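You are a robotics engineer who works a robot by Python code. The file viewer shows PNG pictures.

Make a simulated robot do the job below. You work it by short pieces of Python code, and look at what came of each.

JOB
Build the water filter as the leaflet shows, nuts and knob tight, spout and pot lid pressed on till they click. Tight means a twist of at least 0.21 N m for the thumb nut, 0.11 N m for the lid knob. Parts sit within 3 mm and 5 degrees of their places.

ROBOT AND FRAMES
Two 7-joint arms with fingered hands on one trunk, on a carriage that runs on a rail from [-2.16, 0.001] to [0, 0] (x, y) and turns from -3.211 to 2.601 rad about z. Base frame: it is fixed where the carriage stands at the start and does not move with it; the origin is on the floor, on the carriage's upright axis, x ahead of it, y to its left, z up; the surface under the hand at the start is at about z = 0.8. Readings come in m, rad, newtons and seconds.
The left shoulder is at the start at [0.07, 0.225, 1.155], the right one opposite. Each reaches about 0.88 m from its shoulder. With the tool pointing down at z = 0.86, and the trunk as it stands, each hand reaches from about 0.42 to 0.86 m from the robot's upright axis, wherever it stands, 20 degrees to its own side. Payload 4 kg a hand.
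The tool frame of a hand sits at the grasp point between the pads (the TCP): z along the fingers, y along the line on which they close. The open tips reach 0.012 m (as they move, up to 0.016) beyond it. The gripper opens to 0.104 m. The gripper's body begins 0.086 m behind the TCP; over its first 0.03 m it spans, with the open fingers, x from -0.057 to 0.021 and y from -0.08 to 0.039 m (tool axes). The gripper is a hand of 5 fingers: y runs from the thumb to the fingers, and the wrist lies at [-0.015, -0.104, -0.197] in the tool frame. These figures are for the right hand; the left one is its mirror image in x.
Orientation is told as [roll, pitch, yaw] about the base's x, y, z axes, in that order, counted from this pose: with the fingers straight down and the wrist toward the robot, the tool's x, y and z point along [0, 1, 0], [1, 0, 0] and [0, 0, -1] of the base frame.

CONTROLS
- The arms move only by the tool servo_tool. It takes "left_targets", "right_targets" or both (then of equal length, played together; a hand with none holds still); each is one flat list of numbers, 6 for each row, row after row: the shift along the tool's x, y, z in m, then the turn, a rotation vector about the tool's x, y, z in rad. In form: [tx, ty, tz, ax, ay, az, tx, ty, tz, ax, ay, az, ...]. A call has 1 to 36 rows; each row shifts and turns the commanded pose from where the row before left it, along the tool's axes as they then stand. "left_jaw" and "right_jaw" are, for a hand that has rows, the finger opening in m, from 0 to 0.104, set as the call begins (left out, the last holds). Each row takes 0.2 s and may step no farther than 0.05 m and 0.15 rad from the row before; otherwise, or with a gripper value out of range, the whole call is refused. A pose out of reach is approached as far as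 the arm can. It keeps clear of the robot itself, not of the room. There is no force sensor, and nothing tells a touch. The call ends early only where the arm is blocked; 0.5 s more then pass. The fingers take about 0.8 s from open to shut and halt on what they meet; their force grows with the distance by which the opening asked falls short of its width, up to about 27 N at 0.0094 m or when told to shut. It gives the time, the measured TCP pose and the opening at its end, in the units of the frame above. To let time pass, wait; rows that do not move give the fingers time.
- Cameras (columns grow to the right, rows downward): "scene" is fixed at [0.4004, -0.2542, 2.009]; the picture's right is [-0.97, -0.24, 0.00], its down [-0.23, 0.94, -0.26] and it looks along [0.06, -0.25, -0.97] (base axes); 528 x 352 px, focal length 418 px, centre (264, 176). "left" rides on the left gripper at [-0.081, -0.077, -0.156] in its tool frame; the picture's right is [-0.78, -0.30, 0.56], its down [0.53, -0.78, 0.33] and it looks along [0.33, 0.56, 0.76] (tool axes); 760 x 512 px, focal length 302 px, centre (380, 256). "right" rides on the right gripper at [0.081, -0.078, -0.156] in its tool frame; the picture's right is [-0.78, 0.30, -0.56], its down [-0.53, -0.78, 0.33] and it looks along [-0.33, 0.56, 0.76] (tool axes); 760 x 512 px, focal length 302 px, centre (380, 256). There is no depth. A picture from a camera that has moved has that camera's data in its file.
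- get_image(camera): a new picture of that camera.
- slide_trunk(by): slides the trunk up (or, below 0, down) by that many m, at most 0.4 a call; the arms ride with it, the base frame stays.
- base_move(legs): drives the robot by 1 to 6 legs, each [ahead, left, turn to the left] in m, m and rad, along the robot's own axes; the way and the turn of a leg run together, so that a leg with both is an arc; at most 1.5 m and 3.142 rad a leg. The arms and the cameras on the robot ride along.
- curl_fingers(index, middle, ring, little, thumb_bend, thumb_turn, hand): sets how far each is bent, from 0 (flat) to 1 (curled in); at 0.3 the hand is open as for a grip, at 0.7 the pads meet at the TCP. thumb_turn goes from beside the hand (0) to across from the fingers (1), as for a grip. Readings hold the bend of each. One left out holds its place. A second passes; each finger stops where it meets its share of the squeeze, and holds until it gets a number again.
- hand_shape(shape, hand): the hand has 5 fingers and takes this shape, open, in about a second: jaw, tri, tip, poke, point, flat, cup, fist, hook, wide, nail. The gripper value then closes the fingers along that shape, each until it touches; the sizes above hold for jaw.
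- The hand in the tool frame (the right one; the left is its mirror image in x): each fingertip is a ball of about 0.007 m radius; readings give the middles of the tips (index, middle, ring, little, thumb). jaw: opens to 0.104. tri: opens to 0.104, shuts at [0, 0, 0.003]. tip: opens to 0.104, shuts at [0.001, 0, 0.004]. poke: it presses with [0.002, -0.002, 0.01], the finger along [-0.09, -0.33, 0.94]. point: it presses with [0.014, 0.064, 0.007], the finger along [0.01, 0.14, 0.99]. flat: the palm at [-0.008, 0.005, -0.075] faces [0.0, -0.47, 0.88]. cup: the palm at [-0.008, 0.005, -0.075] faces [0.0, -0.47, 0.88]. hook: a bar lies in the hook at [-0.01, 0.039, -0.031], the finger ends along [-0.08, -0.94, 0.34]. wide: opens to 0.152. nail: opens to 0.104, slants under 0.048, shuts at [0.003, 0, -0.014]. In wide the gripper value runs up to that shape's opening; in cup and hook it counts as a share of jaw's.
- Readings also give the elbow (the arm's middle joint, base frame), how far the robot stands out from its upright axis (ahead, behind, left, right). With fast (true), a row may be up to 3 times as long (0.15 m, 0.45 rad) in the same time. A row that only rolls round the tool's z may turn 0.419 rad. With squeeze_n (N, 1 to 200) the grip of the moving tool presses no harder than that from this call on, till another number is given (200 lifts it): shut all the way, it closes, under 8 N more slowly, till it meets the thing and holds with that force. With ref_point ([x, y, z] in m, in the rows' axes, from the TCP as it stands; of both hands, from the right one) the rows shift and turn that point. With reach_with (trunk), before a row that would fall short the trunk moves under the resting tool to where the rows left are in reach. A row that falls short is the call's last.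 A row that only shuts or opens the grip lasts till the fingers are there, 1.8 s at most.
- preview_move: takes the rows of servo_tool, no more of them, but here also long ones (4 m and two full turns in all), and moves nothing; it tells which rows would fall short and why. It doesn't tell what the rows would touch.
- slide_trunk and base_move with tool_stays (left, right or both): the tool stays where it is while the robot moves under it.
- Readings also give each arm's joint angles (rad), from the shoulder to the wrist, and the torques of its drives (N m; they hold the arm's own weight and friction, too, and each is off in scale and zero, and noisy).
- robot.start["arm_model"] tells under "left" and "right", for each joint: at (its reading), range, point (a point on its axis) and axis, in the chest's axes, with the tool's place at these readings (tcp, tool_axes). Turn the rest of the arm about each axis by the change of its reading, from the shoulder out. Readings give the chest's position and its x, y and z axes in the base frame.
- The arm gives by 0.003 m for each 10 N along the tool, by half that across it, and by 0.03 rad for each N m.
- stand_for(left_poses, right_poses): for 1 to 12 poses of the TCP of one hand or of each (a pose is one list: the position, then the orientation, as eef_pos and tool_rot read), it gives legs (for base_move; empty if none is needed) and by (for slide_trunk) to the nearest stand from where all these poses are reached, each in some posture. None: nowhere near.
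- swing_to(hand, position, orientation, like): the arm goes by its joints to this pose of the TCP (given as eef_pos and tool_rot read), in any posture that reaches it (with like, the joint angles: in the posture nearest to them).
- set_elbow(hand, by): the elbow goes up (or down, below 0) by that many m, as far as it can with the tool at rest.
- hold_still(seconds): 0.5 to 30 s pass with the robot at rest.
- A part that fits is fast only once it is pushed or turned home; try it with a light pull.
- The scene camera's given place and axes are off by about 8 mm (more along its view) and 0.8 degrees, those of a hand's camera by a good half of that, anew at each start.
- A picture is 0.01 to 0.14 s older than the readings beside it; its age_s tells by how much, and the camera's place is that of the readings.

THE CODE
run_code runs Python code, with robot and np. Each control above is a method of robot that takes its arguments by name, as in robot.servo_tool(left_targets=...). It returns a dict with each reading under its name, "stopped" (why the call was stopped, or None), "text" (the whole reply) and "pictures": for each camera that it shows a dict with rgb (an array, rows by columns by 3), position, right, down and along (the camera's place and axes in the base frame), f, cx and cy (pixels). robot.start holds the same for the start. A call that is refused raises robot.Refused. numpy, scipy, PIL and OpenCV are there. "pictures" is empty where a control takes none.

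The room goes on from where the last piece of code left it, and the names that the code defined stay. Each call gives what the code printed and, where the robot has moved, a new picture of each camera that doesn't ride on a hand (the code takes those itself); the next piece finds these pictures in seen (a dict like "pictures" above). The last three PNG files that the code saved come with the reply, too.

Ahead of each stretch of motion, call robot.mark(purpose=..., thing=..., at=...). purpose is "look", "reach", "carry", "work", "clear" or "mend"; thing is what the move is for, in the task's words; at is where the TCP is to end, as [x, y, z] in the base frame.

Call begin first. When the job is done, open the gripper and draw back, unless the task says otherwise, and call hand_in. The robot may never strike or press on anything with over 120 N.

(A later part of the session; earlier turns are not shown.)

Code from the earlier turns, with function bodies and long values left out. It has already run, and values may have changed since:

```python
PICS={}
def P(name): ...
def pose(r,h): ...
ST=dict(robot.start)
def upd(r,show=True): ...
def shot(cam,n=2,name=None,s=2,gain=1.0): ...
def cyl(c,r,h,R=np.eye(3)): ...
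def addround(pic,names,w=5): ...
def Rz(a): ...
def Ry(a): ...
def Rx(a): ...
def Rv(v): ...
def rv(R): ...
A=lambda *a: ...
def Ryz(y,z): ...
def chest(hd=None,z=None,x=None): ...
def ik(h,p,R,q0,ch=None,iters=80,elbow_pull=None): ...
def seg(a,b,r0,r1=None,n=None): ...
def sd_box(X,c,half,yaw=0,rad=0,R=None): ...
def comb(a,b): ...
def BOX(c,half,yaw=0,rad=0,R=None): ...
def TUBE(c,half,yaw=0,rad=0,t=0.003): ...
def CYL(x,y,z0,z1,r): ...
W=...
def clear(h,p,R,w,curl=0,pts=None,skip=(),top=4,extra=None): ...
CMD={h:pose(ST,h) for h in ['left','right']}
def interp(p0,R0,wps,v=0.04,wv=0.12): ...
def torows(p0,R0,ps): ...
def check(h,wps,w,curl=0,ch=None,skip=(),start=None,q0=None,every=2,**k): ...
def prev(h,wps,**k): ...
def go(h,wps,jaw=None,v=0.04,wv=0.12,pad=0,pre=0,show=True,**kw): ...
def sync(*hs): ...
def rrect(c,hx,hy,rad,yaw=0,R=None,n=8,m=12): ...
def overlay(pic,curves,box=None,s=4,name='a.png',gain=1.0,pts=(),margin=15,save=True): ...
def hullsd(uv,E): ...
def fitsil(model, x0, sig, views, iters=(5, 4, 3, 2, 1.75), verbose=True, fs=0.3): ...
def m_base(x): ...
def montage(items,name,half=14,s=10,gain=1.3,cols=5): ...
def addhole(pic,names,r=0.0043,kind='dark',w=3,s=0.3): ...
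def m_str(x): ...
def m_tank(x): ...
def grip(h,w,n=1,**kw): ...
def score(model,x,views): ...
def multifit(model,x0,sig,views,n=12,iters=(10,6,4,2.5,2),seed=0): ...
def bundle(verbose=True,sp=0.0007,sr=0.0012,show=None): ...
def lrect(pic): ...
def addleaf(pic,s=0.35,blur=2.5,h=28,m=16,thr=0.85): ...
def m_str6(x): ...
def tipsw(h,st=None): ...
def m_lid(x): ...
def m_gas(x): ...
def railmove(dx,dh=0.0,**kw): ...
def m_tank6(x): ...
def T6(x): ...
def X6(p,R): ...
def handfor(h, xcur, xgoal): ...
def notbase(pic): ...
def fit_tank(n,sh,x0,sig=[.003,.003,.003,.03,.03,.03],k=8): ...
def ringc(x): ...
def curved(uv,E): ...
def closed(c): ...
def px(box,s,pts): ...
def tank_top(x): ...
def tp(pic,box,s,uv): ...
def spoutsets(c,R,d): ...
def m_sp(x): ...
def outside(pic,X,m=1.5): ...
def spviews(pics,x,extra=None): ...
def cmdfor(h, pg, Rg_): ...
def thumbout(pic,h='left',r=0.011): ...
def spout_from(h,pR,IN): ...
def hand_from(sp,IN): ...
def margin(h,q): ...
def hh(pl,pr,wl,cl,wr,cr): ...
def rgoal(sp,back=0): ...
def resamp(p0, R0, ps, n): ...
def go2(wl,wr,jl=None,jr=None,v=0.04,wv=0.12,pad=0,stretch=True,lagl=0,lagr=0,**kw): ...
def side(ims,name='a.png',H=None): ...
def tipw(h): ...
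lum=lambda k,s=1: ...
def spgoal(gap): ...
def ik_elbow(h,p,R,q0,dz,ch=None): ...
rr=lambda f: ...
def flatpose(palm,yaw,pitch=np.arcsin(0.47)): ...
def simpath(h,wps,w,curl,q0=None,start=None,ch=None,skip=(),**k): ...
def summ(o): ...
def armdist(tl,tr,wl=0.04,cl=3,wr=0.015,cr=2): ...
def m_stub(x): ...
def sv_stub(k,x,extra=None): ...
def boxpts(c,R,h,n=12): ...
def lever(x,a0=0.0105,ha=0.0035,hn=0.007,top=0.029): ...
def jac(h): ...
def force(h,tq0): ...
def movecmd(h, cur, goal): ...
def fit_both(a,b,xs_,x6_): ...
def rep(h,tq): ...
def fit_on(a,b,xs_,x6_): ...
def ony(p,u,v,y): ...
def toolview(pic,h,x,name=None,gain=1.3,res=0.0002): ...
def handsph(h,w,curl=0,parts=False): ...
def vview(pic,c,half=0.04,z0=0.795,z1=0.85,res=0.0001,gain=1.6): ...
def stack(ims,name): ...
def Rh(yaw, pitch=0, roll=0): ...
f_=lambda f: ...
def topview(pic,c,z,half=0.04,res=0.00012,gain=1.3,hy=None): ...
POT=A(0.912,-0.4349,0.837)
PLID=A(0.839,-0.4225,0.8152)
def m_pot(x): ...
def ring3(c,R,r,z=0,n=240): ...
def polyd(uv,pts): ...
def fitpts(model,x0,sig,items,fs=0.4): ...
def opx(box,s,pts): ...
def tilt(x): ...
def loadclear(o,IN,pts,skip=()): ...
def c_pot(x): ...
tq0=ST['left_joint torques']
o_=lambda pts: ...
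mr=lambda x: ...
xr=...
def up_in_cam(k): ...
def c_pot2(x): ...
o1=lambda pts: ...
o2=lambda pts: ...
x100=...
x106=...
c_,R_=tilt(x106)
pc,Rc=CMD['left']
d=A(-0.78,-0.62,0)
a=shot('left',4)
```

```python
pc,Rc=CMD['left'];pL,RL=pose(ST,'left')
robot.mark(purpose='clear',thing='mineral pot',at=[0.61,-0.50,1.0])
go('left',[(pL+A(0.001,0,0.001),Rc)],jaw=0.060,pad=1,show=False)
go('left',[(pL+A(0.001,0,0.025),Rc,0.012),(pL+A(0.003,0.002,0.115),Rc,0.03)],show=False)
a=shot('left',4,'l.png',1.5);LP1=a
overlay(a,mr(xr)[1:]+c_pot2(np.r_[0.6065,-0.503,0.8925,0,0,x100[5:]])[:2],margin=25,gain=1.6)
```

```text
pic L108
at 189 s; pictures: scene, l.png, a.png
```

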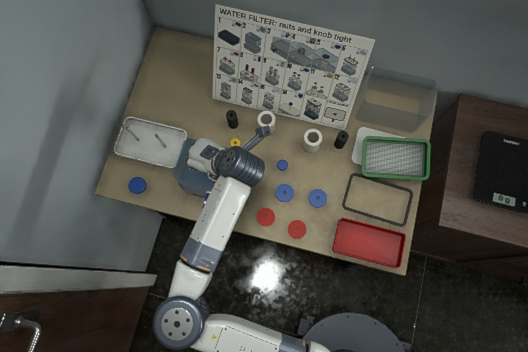

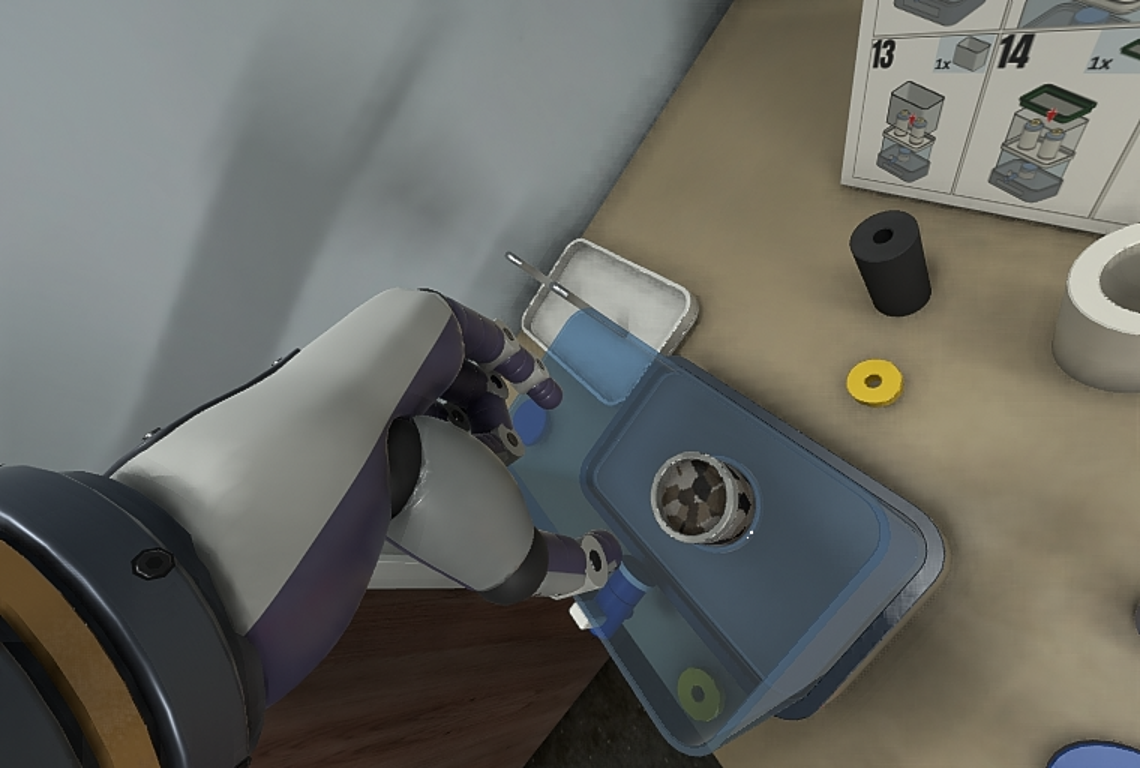

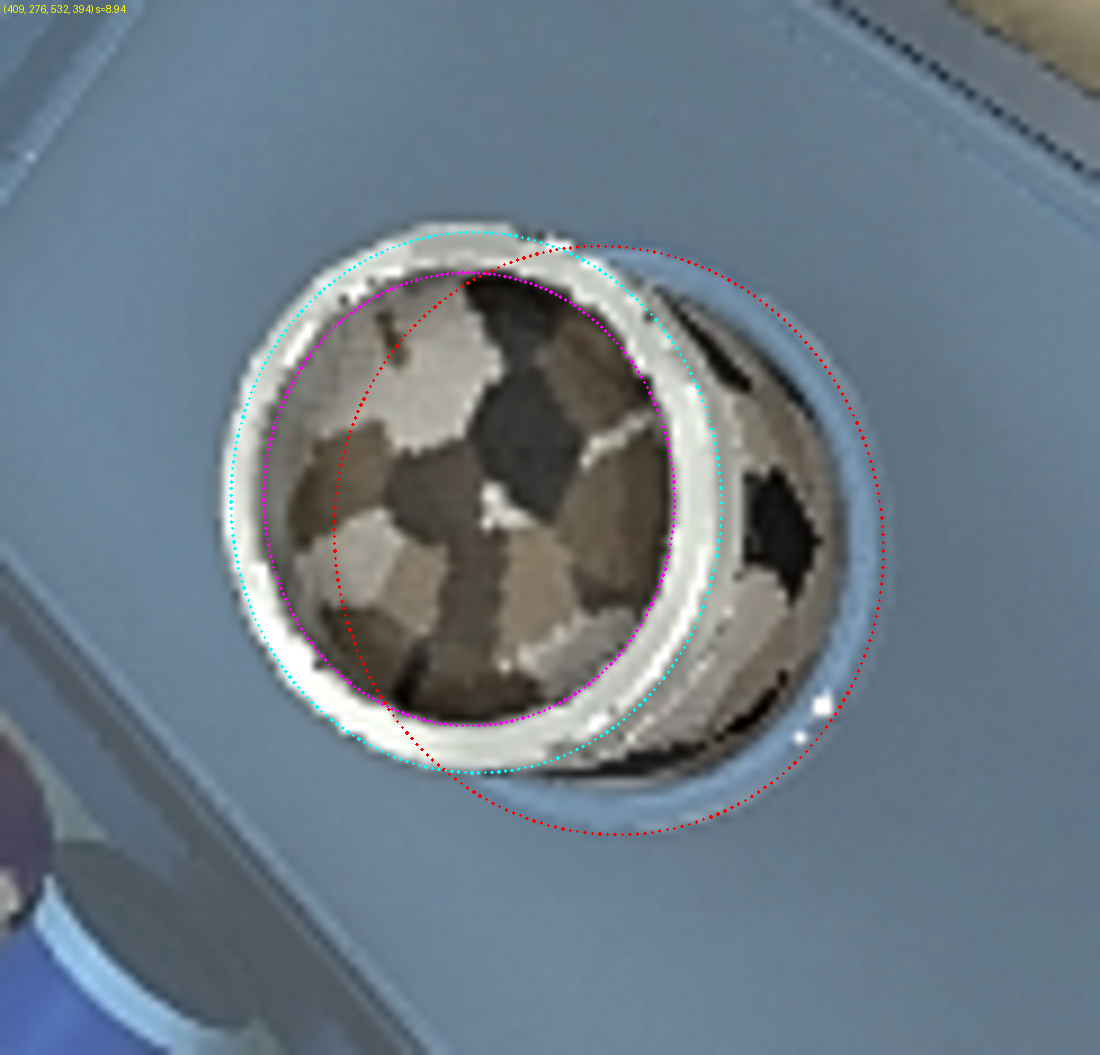

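```python
POT=A(0.6065,-0.503,0.8925);W['pot']=CYL(POT[0],POT[1],0.856,0.8925,0.0255)
for yaw in(0.1,-0.1,-0.3,-0.9):
    g=(A(PLID[0],PLID[1],0.8135),Rh(yaw));q2,ep,er,pts=ik('left',*g,ST['left_joint angles']);print(yaw,q2.round(2),round(ep,4),clear('left',*g,0.064,2,pts,('plid','table'),3))
Rg=Rh(-0.05);g=(A(PLID[0],PLID[1],0.8135),Rg)
wp=[(A(0.70,-0.475,1.01),Rg),(A(0.80,-0.435,0.975),Rg),(g[0]+A(0,0,0.09),Rg),(g[0]+A(0,0,0.035),Rg,0.025)]
o=simpath('left',wp,0.066,2);summ(o)
robot.mark(purpose='reach',thing='pot lid',at=[float(v) for v in g[0]])
upd(robot.hand_shape(shape='tri',hand='left'),False)
go('left',wp,jaw=0.066)
a=shot('left',4,'l.png',1.5)
def c_plid(x):
    c,R=tilt(x);return [cyl(c-R[:,2]*0.0046,0.0254,0.0082,R)]
xl=fitsil(c_plid,np.r_[PLID,0,0],[.003,.003,0,0,0],[(a,'blue')])
overlay(a,c_plid(xl),margin=40,pts=tipw('left')[[0,1,4]],gain=1.3);print(ST['left_fingertips'])
```

```text
0.1 [ 1.38  1.64 -1.96  0.83  1.3  -0.91  1.38] 0.0 [(25, 'flange', 'tank'), (28, 'fore', 'tank'), (47, 'cam', 'tank')]
-0.1 [ 1.42  1.7  -1.98  0.89  1.3  -0.79  1.2 ] 0.0 [(31, 'cam', 'tank'), (38, 'flange', 'tank'), (41, 'fore', 'tank')]
-0.3 [ 1.45  1.75 -2.01  0.91  1.38 -0.68  0.95] 0.0001 [(18, 'cam', 'tank'), (42, 'index', 'plate'), (55, 'flange', 'tank')]
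-0.9 [ 1.83  1.79 -2.26  0.73  2.07 -0.61 -0.31] 0.0002 [(24, 'index', 'plate'), (29, 'cam', 'tank'), (29, 'middle', 'plate')]
n 13 min clear (26, 'index', 'plid') maxerr 0.0 max dq 0.12 q4max 1.67 end q [ 1.42  1.74 -1.83  0.93  1.21 -0.93  1.2 ] el [ 0.54 -0.16  1.14] min el z 1.137
left t 193.3 pos [ 0.8391 -0.4219  0.8465] err mm [ 0.1  0.6 -2. ] rot err [ 0.001  0.003 -0.005] w 0.0646 
  q [1.414, 1.74, -1.838, 0.915, 1.239, -0.916, 1.182] el [0.539, -0.1658, 1.1367] chest z 1.1367 
  tq [2.15, 2.75, 4.44, -2.28, -0.51, 0.34, 0.05]
pic L109
fit [ 0.8386 -0.4226  0.8152  0.      0.    ] 
 sd [0.0001 0.0001 0.     0.     0.    ] n/med [(193, 0.25)]
[[-0.0086, 0.0398, 0.0039], [0.0085, 0.0398, 0.004], [0.0245, -0.0069, -0.0546], [0.0361, -0.0079, -0.0613], [-0.0004, -0.0411, 0.0021]]
at 193 s; pictures: scene, l.png, a.png
```

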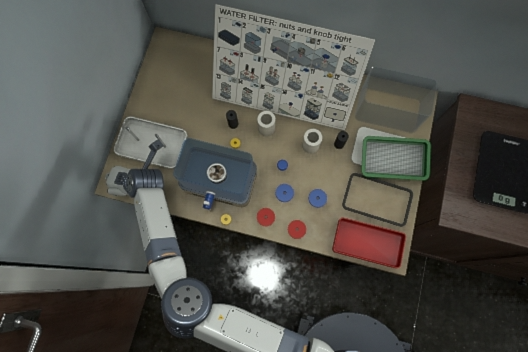

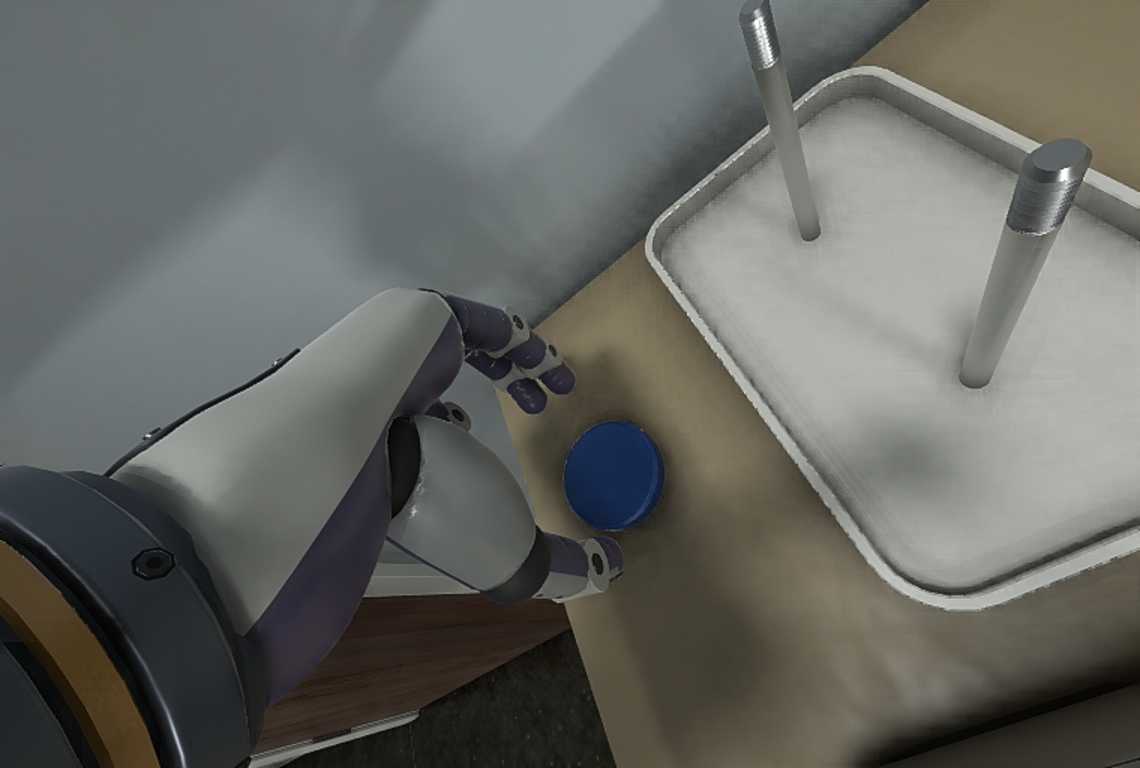

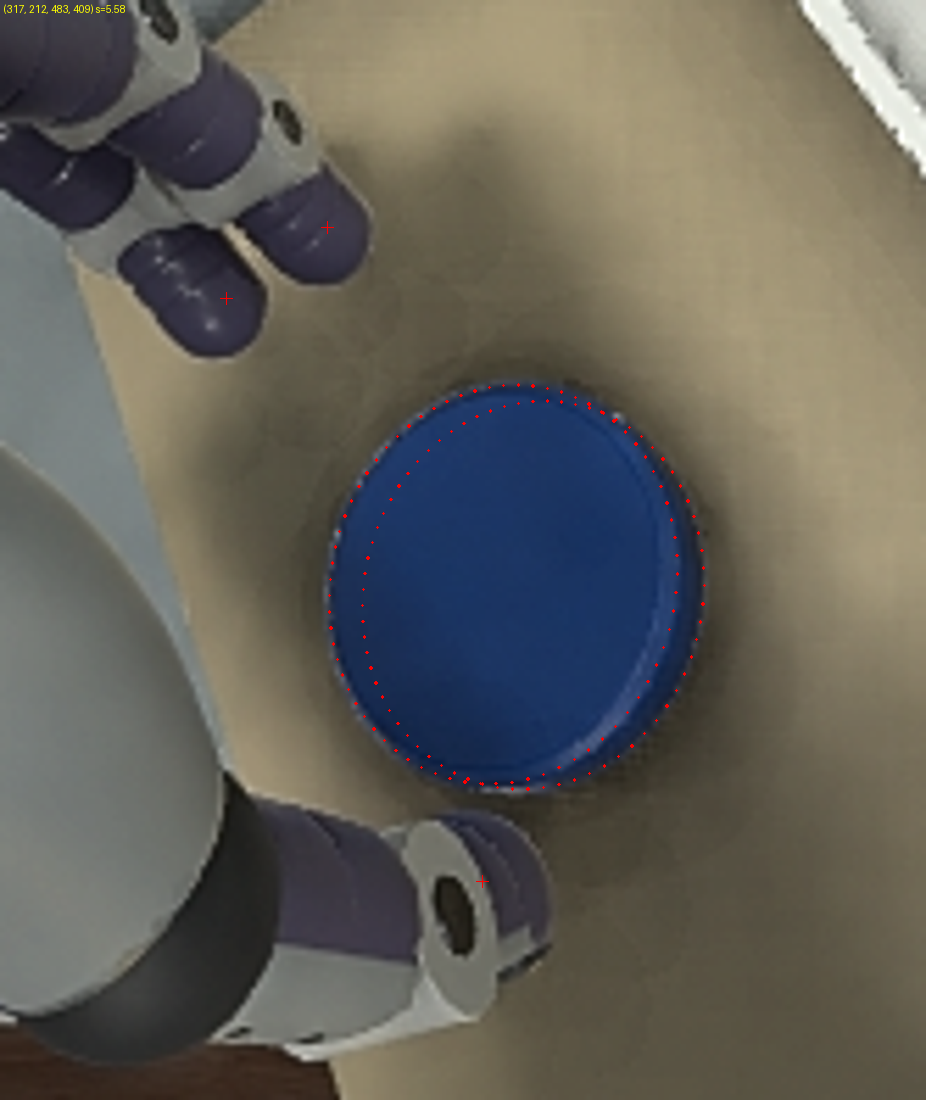

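```python
LPLATE1=a;PLID=xl[:3]
g=(A(PLID[0],PLID[1],0.8143),Rh(-0.05,0.025))
gc=cmdfor('left',*g)
go('left',[(gc[0]+A(0,0,0.012),gc[1],0.02),(gc[0],gc[1],0.006)],show=False);rep('left',ST['left_joint torques'])
pG=pose(ST,'left')
grip('left',0.0,squeeze_n=12)
a=shot('left',3);print(tipw('left')[[0,1,4]]-PLID)
robot.mark(purpose='carry',thing='pot lid',at=[0.6065,-0.503,0.901])
pc,Rc=CMD['left']
go('left',[(pc+A(0,0,0.012),Rc,0.006),(pc+A(0,0,0.05),Rc,0.025)],show=False)
a2=shot('left',3)
pL,RL=pose(ST,'left');xl2=np.r_[pL+RL@pG[1].T@(PLID-pG[0]),0,0]
side([overlay(a,c_plid(xl),box=(318,250,448,380),s=8,gain=1.5,save=False),overlay(a2,c_plid(xl2),box=(318,250,448,380),s=8,gain=1.5,save=False)],'a.png',H=850);print(ST['left_fingertips'])
```

```text
pos [ 0.8379 -0.4227  0.8144] err [-0.6  0.5 -1.9] rot [ 0.     0.002 -0.002] F [-0. -0. -0.] w 0.0646
left t 196.2 pos [ 0.8379 -0.4228  0.8143] err mm [-0.6  0.4 -2. ] rot err [ 0.     0.002 -0.002] w 0.0434 
  q [1.37, 1.707, -1.93, 0.913, 1.246, -0.827, 1.29] el [0.5369, -0.1766, 1.1288] chest z 1.133 
  tq [2.52, 4.22, 4.36, -2.83, -0.54, 0.2, -0.02]
  tips [[-0.0093, 0.0279, 0.0038], [0.0089, 0.0288, 0.0038], [0.0243, -0.007, -0.0597], [0.0352, -0.0078, -0.066], [0.0004, -0.032, 0.0031]] [0.54, 0.53, 0.98, 1.0, 0.54, 1.0]
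pic L110
[[ 0.0268 -0.0108 -0.004 ]
 [ 0.0286  0.0073 -0.004 ]
 [-0.0325  0.0017 -0.0048]]
pic L111
[[-0.0093, 0.0279, 0.0038], [0.0089, 0.0288, 0.0038], [0.0252, -0.005, -0.0655], [0.0381, -0.0058, -0.0698], [-0.0008, -0.0316, 0.0031]]
at 197 s; pictures: scene, a.png
```

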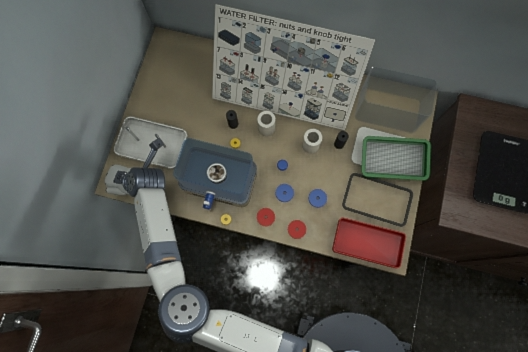

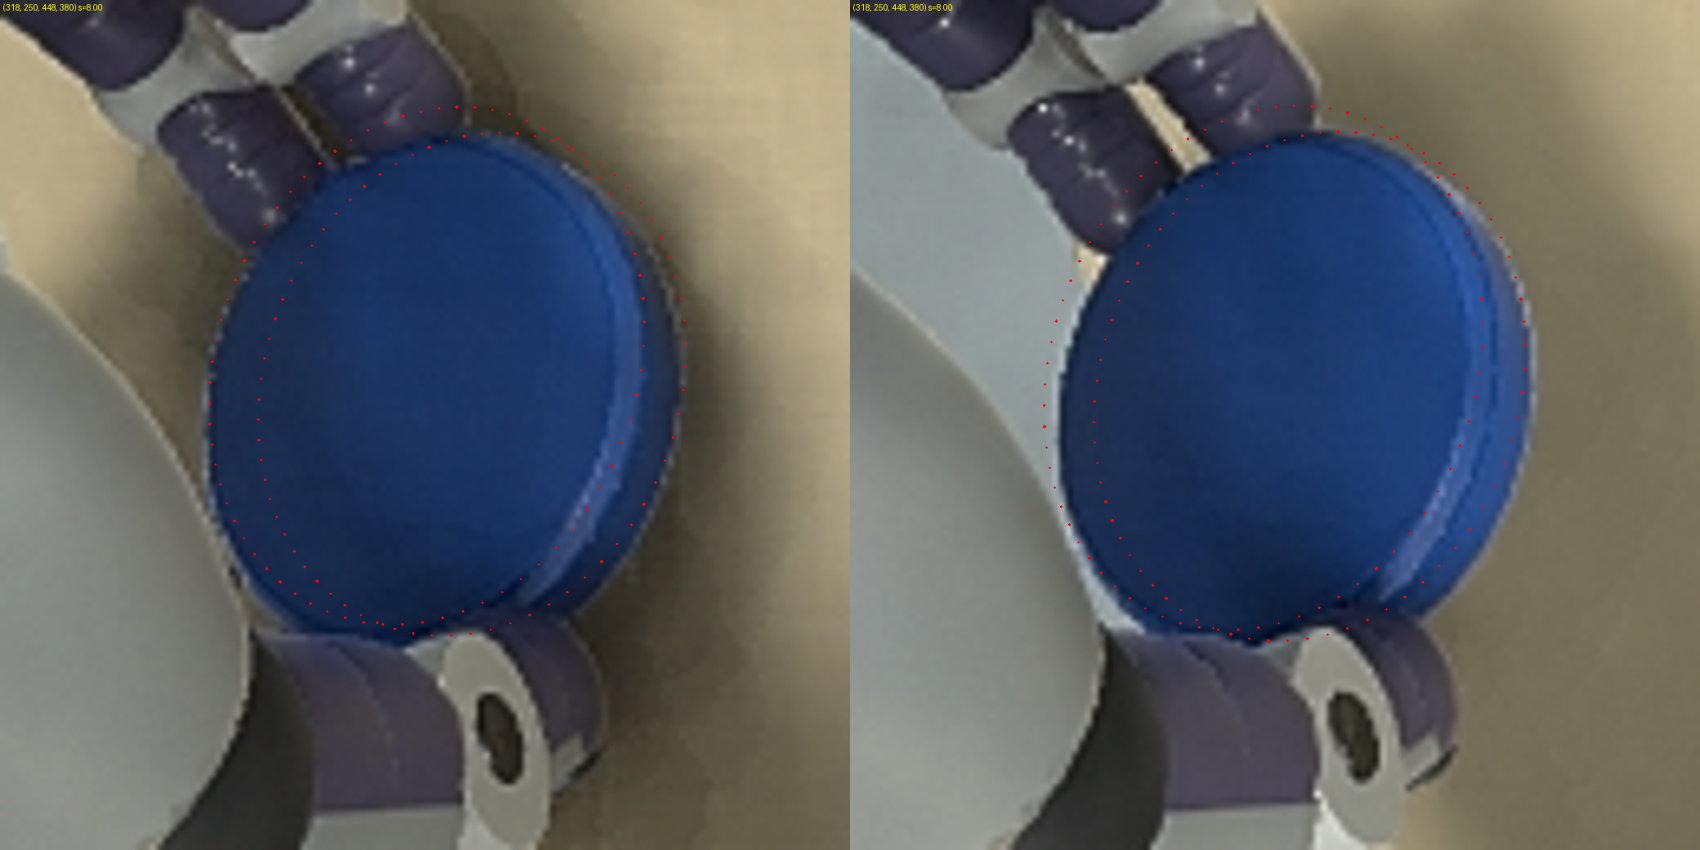

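```python
def campose(k):p=P(k);return np.array(p['position']),np.c_[p['right'],p['down'],p['along']]
def tocam(k,c,R):o,Rc_=campose(k);return Rc_.T@(c-o),Rc_.T@R
def fromcam(k,IN):o,Rc_=campose(k);return o+Rc_@IN[0],Rc_@IN[1]
def tohand(k,h,c,R):p,Rr_=pose(PICS[k]['st'],h);return Rr_.T@(c-p),Rr_.T@R
xl3=fitsil(c_plid,np.r_[PLID+A(-0.0015,0,0),0,0],[.003,.003,0,0,0],[(a,'blue',0,lambda pts,nr:(pts[:,1]<343)&(pts[:,1]>280)|(nr[:,0]>0.2)&(pts[:,1]<343))],iters=(3,2,2))
xl4=fitsil(c_plid,xl3,[.003,.003,0.003,0,0],[(a,'blue',0,lambda pts,nr:(pts[:,1]<343)&(pts[:,1]>280)|(nr[:,0]>0.2)&(pts[:,1]<343))],iters=(3,2,2))
LIDC=tocam(a,xl3[:3],np.eye(3));INH=tohand(a,'left',xl3[:3],np.eye(3));print(INH[0])
g=hand_from((POT+A(0,0,0.009),Rz(-0.3)),INH)
wp=[(A(0.81,-0.435,0.97),CMD['left'][1]),(A(0.73,-0.47,1.012),g[1]),(g[0]+A(0.015,0,0.11),g[1]),(g[0]+A(0,0,0.085),g[1]),(g[0]+A(0,0,0.018),g[1],0.025)]
o=simpath('left',wp+[g],0.046,2,skip=('pot','plid'));summ(o);print(loadclear(o[:-1],INH,cyl(A(0,0,-0.0073),0.0255,0.0146,np.eye(3)),('plid',)))
print(clear('left',*g,0.062,2,None,('pot','plid')))
go('left',wp)
a=shot('left',4,'l.png',1.5)
cl,Rl=fromcam(a,LIDC)
overlay(a,[cyl(cl-Rl[:,2]*0.0046,0.0254,0.0082,Rl)]+c_pot2(np.r_[POT,0,0,x100[5:]])[:3],margin=20,gain=1.6)
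```

```text
fit [ 0.8367 -0.4212  0.8152  0.      0.    ] 
 sd [0.0001 0.0001 0.     0.     0.    ] n/med [(123, 0.4)]
fit [ 0.8374 -0.4202  0.8134  0.      0.    ] 
 sd [0.0002 0.0002 0.0003 0.     0.    ] n/med [(127, 0.16)]
[ 0.0015 -0.0012 -0.0009]
n 14 min clear (3, 'little', 'tank') maxerr 0.0 max dq 0.11 q4max 1.76 end q [ 1.37  1.82 -1.53  1.75  0.91 -1.33  1.54] el [ 0.54 -0.14  1.15] min el z 1.141
(12, 'pot', 12)
[(3, 'little', 'tank'), (20, 'palm', 'tank'), (21, 'index', 'tank'), (21, 'ring', 'tank')]
left t 200.4 pos [ 0.607  -0.5036  0.9173] err mm [-0.2  1.2 -1.3] rot err [-0.003  0.    -0.001] w 0.0434 
  q [1.405, 1.84, -1.511, 1.763, 0.92, -1.372, 1.496] el [0.5393, -0.1339, 1.1468] chest z 1.1332 
  tq [3.63, 3.06, 7.3, -0.62, -0.79, 0.17, 0.04]
pic L112
at 200 s; pictures: scene, l.png, a.png
```

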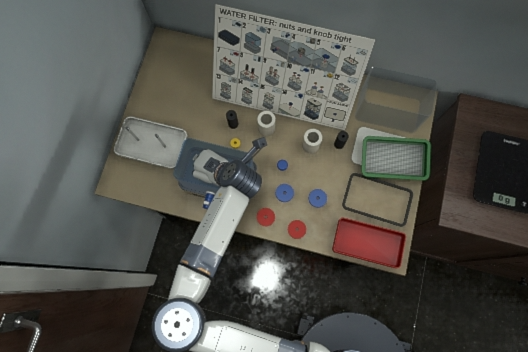

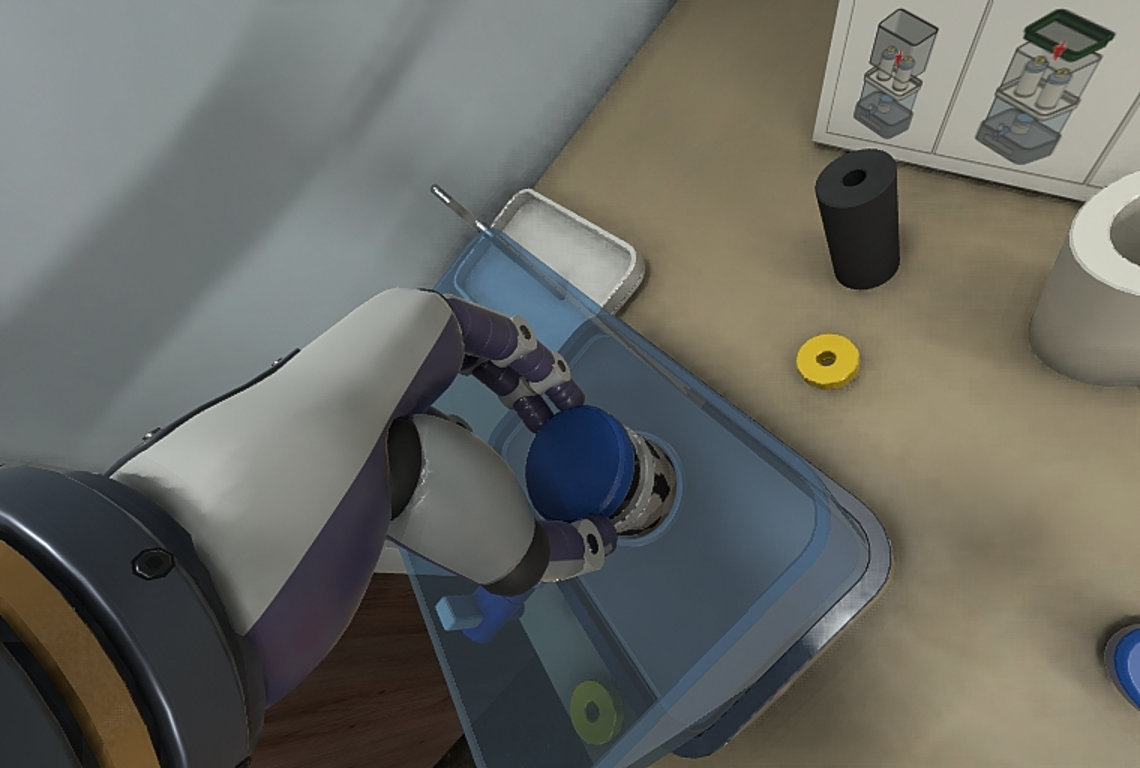

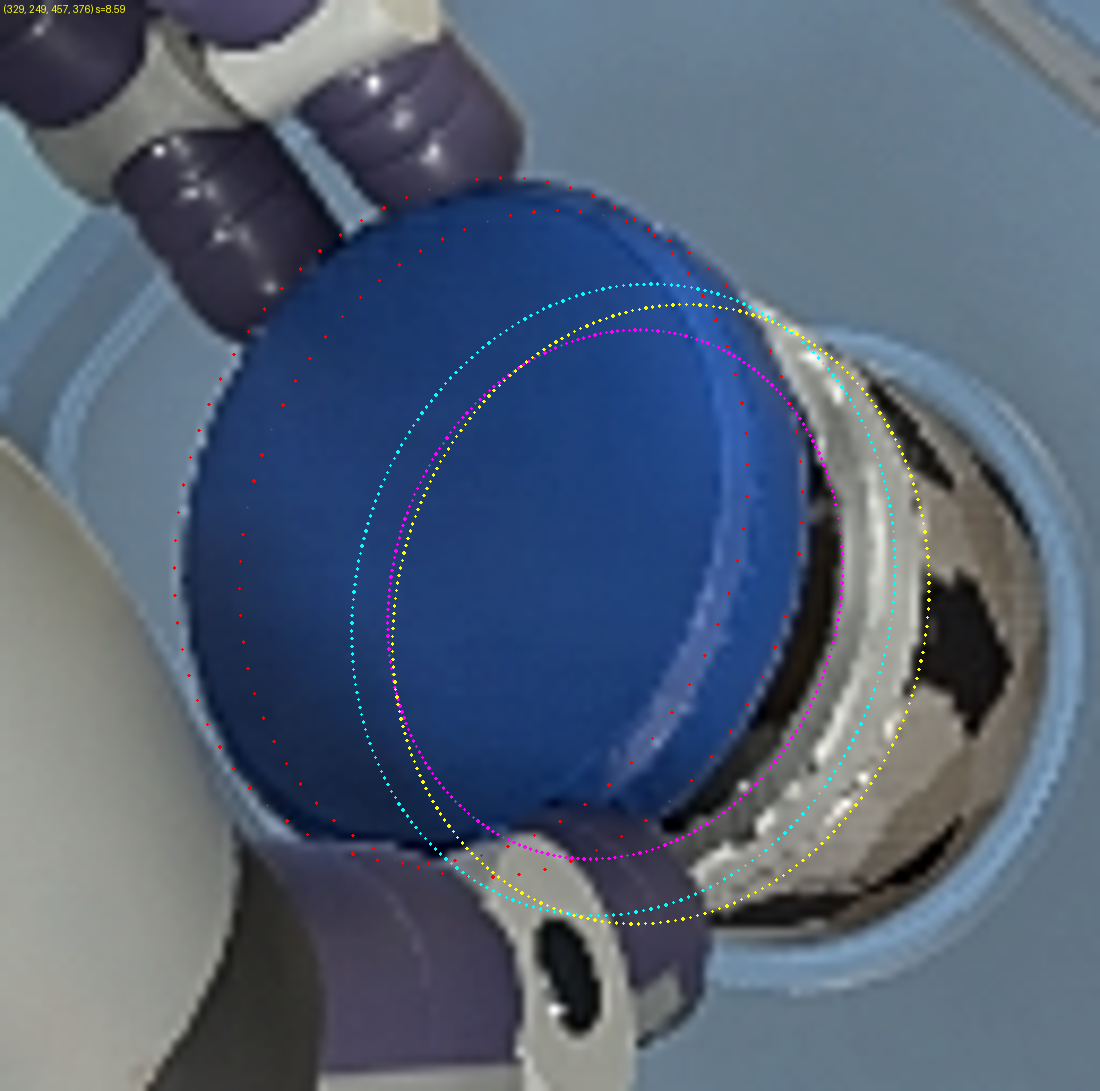

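```python
o_=lambda pts:opx((329,249),8.59,pts)
xpo=fitpts(c_pot2,np.r_[POT,0,0,x100[5:]],[.002,.002,0,0,0,0,0,0,0],[(a,1,o_([(805,425),(832,500),(842,580),(830,660),(795,735),(745,790),(690,830)])),(a,2,o_([(880,390),(912,480),(924,580),(912,690),(880,770),(830,840),(760,893)]))])
mf=lambda x:[cyl(A(x[0],x[1],x[2]-0.0046),x[3],0.0082,np.eye(3))]
kf=lambda pts,nr:(pts[:,1]<343)&(pts[:,1]>280)|(nr[:,0]>0.2)&(pts[:,1]<343)
xl5=fitsil(mf,np.r_[xl3[:3],0.0254],[.003,.003,0,0.001],[('L110','blue',0,kf)],iters=(3,2,2))
LIDC=tocam('L110',xl5[:3],np.eye(3));cl,Rl=fromcam(a,LIDC);print('lid',cl,Rl[:,2],'pot',xpo[:3])
g1=movecmd('left',(cl,Rl),(A(xpo[0],xpo[1],0.8925+0.009+0.009),Rl if False else Rv(np.cross(Rl[:,2],A(0,0,1)))@Rl))
tq0=ST['left_joint torques'];robot.mark(purpose='work',thing='pot lid',at=[0.6065,-0.503,0.90])
go('left',[(g1[0],g1[1],0.004),(g1[0]+A(0,0,-0.0085),g1[1],0.003)],show=False);rep('left',tq0)
a=shot('left',4)
cl,Rl=fromcam(a,LIDC);print(cl)
overlay(a,[cyl(cl-Rl[:,2]*0.0046,0.0251,0.0082,Rl)]+c_pot2(xpo)[2:3],margin=20,gain=1.6)
```

```text
fit [ 0.6065 -0.503   0.8925  0.      0.      0.0254  0.0213  0.0066  0.0232] sd [0.0001 0.0002 0.     0.     0.     0.     0.     0.     0.    ] rms 0.49
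fit [ 0.8364 -0.4211  0.8152  0.0251] 
 sd [0.0001 0.0001 0.     0.0001] n/med [(126, 0.15)]
lid [ 0.6064 -0.5039  0.9174] [-0.0021  0.0022  1.    ] pot [ 0.6065 -0.503   0.8925]
pos [ 0.606  -0.5032  0.9045] err [-1.3  0.7  1.3] rot [-0.006 -0.002 -0.001] F [-0.2  1.7  5.6] w 0.0446
pic L113
[ 0.6062 -0.5035  0.9048]
at 202 s; pictures: scene, a.png
```

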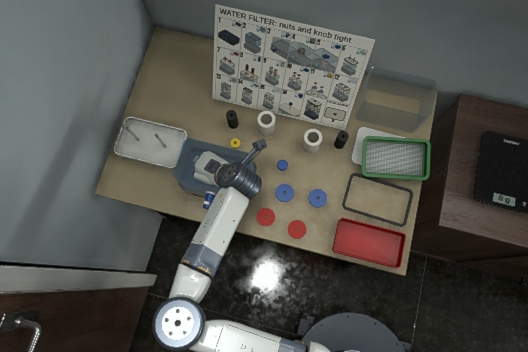

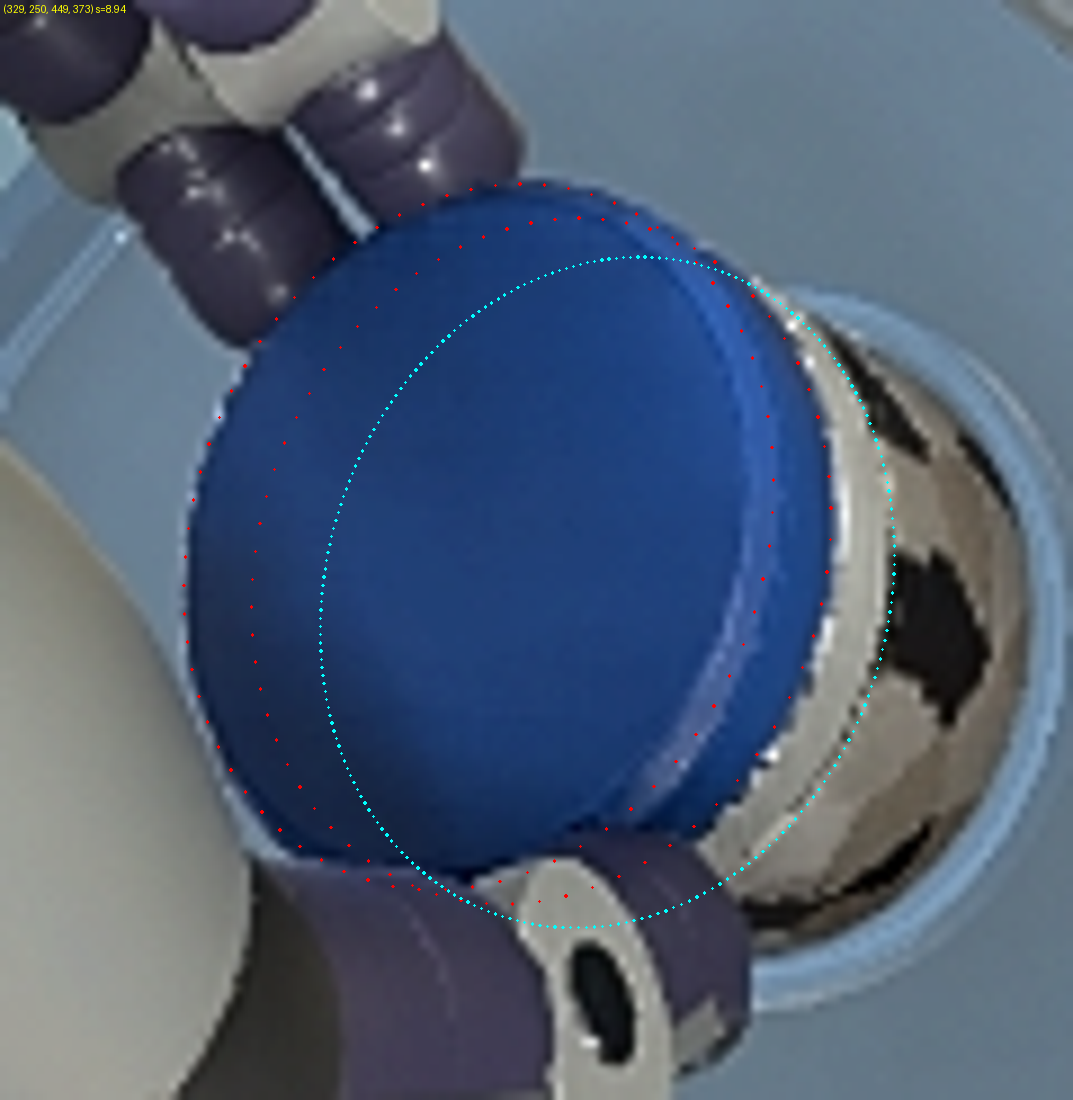

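```python
pc,Rc=CMD['left']
go('left',[(pc+A(0,0,-0.009),Rc,0.002)],jaw=0.0,squeeze_n=20,pre=1,show=False);rep('left',tq0)
a=shot('left',4)
cl,Rl=fromcam(a,LIDC);print(cl,ST['left_fingertips'])
overlay(a,[cyl(cl-Rl[:,2]*0.0046,0.0251,0.0082,Rl)]+c_pot2(xpo)[2:3],box=(329,250,449,373),s=8.94,gain=1.6)
```

```text
pos [ 0.6058 -0.5033  0.9025] err [-1.5  0.6  8.3] rot [-0.006  0.006 -0.   ] F [-0.2  1.  15.9] w 0.0425
pic L114
[ 0.6053 -0.5038  0.9034] [[-0.0091, 0.0284, 0.0042], [0.0084, 0.0277, 0.004], [0.0244, -0.0037, -0.0659], [0.0365, -0.0055, -0.071], [-0.0004, -0.0313, 0.003]]
at 203 s; pictures: scene, a.png
```

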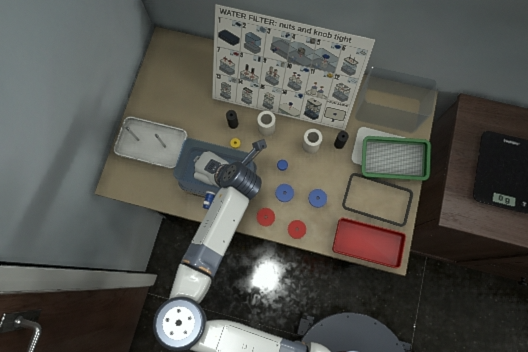

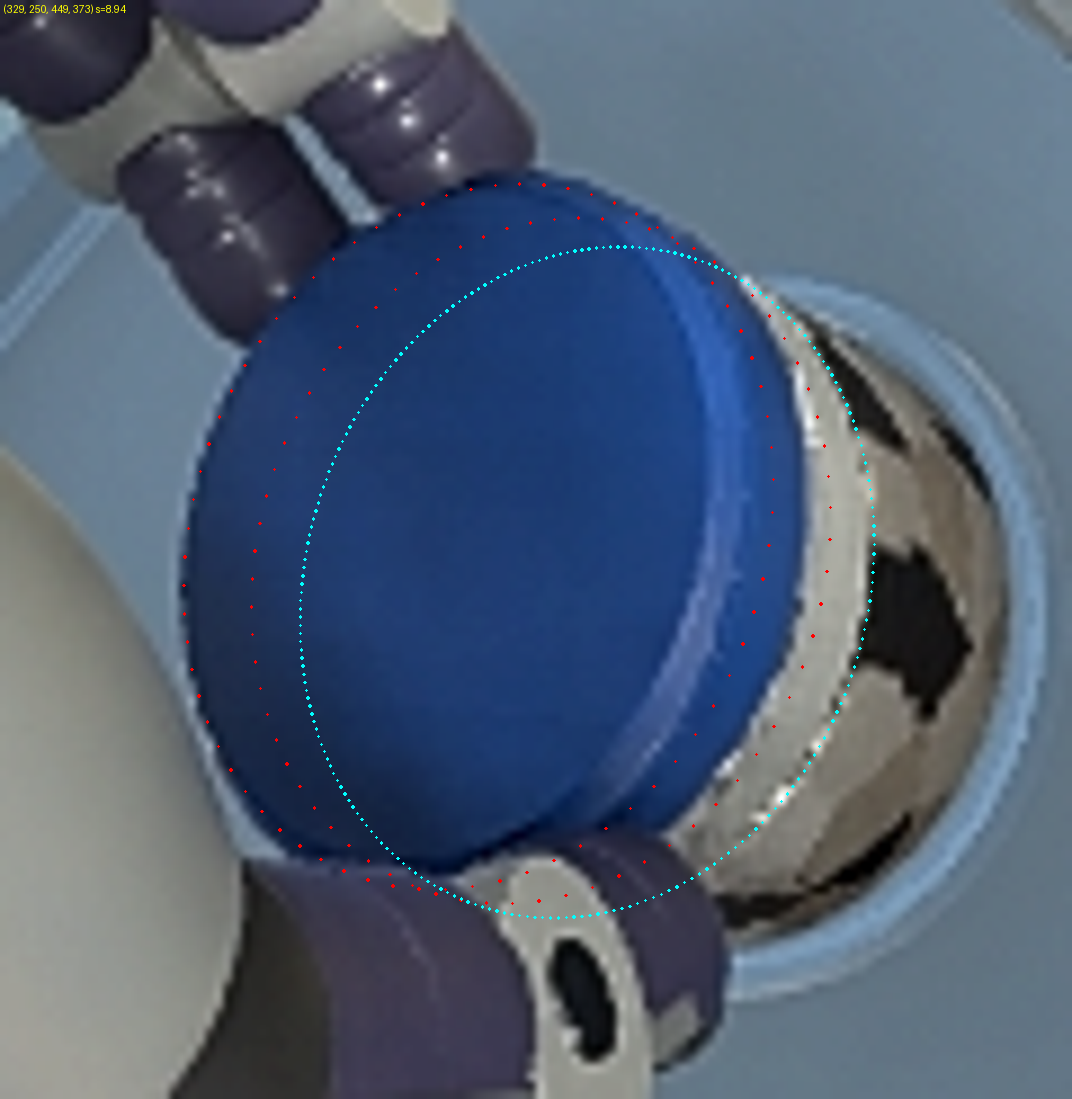

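```python
robot.mark(purpose='mend',thing='pot lid',at=[0.608,-0.502,0.90])
pc,Rc=CMD['left'];d=A(0.85,0.52,0)
go('left',[(pc+A(0,0,0.0105),Rc,0.004),(pc+A(0,0,0.0105)+d*0.0022,Rc,0.0012),(pc+A(0,0,0.0105)+d*0.0022,Rc),(pc+A(0,0,0.003)+d*0.0022,Rc,0.0025)],show=False);rep('left',tq0)
a=shot('left',4)
cl,Rl=fromcam(a,LIDC);print(cl,ST['left_fingertips'])
overlay(a,[cyl(cl-Rl[:,2]*0.0046,0.0251,0.0082,Rl)]+c_pot2(xpo)[2:3],box=(329,250,449,373),s=8.94,gain=1.6)
```

```text
pos [ 0.6092 -0.5014  0.8999] err [0.  1.4 2.7] rot [-0.002 -0.003 -0.001] F [-0.2  0.9  6.4] w 0.0419
pic L115
[ 0.6077 -0.5022  0.8989] [[-0.0091, 0.0284, 0.0042], [0.0084, 0.0277, 0.004], [0.0244, -0.0037, -0.0659], [0.0365, -0.0055, -0.071], [-0.0004, -0.0313, 0.003]]
at 205 s; pictures: scene, a.png
```

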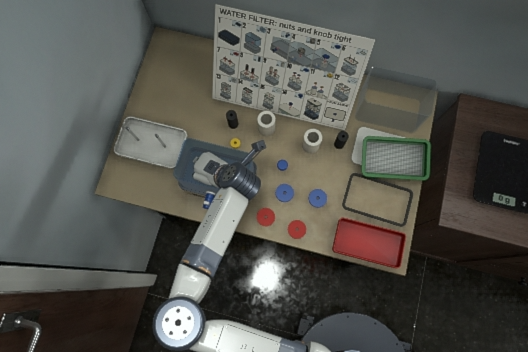

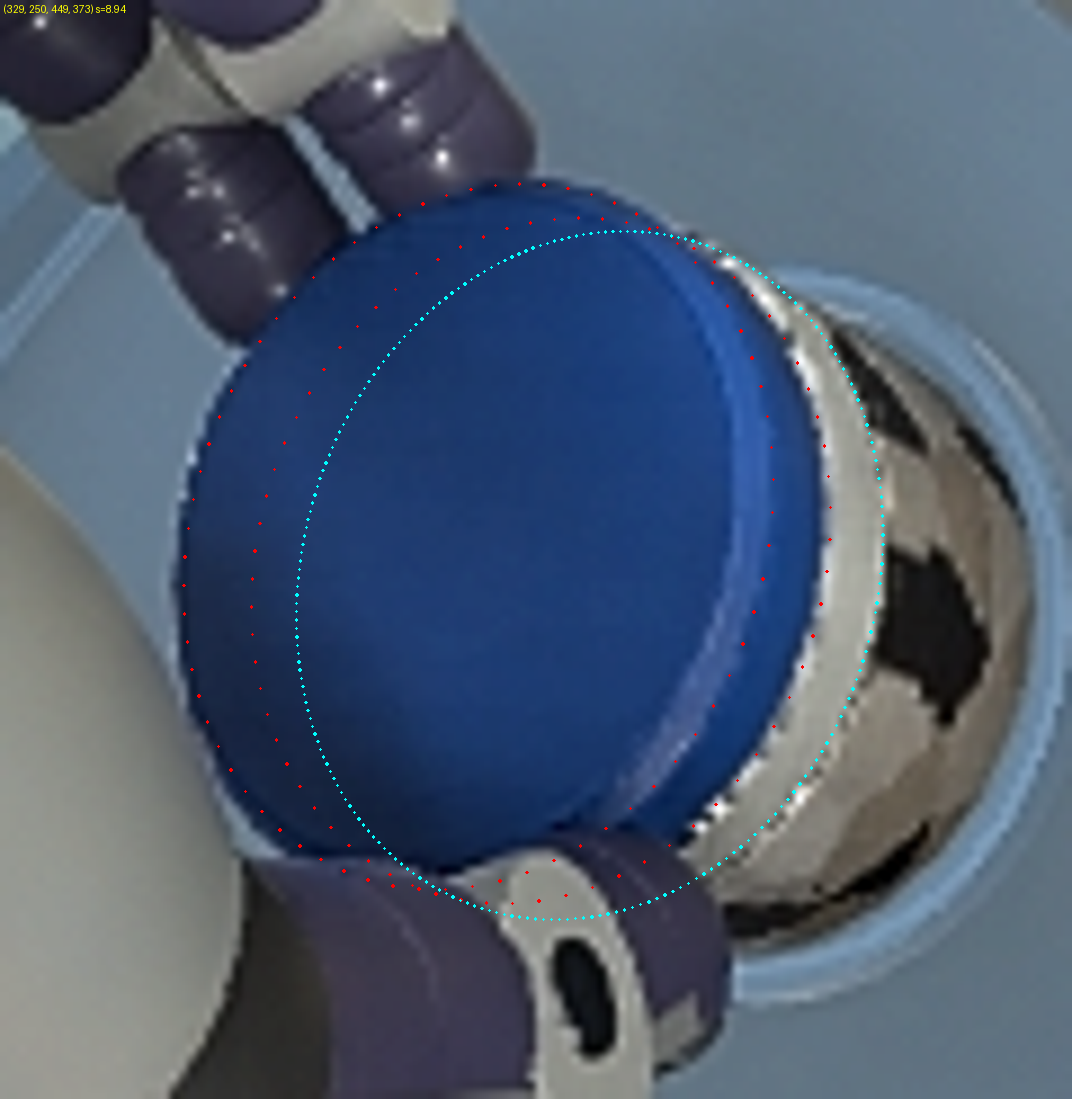

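```python
robot.mark(purpose='work',thing='pot lid',at=[0.608,-0.502,0.899])
pc,Rc=CMD['left']
go('left',[(pc+A(0,0,-0.008),Rc,0.002)],show=False);rep('left',tq0);z1=pose(ST,'left')[0][2]
a=shot('left',4)
go('left',[(pc+A(0,0,0.003),Rc,0.004),(pc+A(0,0,0.0068),Rc,0.002)],show=False);rep('left',tq0)
a2=shot('left',4)
side([overlay(k,c_pot2(xpo)[2:3]+mr(xr)[1:],box=(329,250,459,373),s=8,gain=1.6,save=False) for k in(a,a2)],'a.png',H=800)
```

```text
pos [ 0.6099 -0.5014  0.8977] err [0.7 1.4 8.5] rot [-0.008 -0.006 -0.   ] F [ 0.5  1.5 18.1] w 0.0424
pic L116
pos [ 0.6087 -0.5027  0.9024] err [-0.5  0.1 -1.6] rot [0.002 0.001 0.   ] F [ 1.7 -1.8 -2.6] w 0.0417
pic L117
at 207 s; pictures: scene, a.png
```

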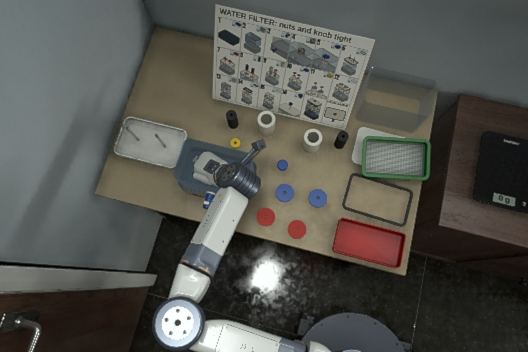

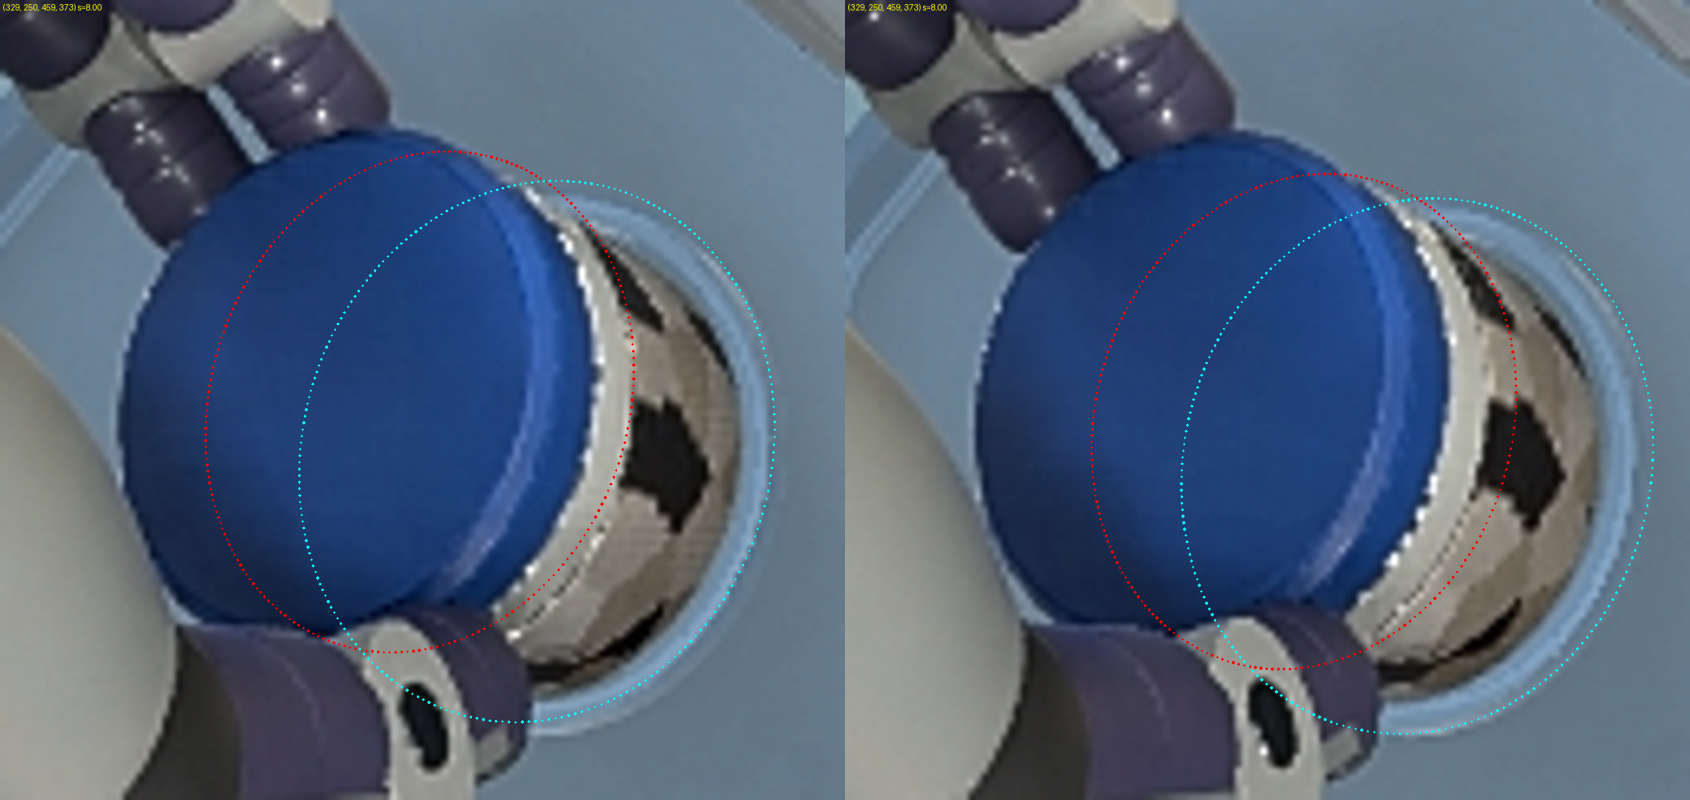

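```python
go('left',[(pc+A(0,0,0.0015),Rc,0.0025)],show=False);rep('left',tq0)
robot.mark(purpose='clear',thing='pot lid',at=[0.615,-0.503,1.0])
pL,RL=pose(ST,'left');pc,Rc=CMD['left']
go('left',[(pc+A(0,0,0.002),Rc)],jaw=0.064,pad=1,squeeze_n=200,show=False)
go('left',[(pc+A(0,0,0.025),Rc,0.015),(pc+A(0.004,-0.003,0.105),Rc,0.035)],show=False)
a=shot('left',4,'l.png',1.5)
xl6=fitsil(mf,np.r_[0.608,-0.5025,0.900,0.0251],[.003,.003,0,0],[(a,'blue',0,lambda pts,nr:nr[:,0]>0.1),(a,-lum(a),0,lambda pts,nr:nr[:,0]<0.1)],iters=(3,2,2))
overlay(a,mf(xl6)+mr(xr)[1:],margin=20,gain=1.5)
```

```text
pos [ 0.6092 -0.5031  0.8982] err [ 0.  -0.3 -0.5] rot [0.002 0.001 0.   ] F [-0.6  0.3  0.9] w 0.0417
pic L118
fit [ 0.6061 -0.502   0.9     0.0251] 
 sd [0.0001 0.0001 0.     0.    ] n/med [(86, 0.22), (97, 0.35)]
at 211 s; pictures: scene, l.png, a.png
```

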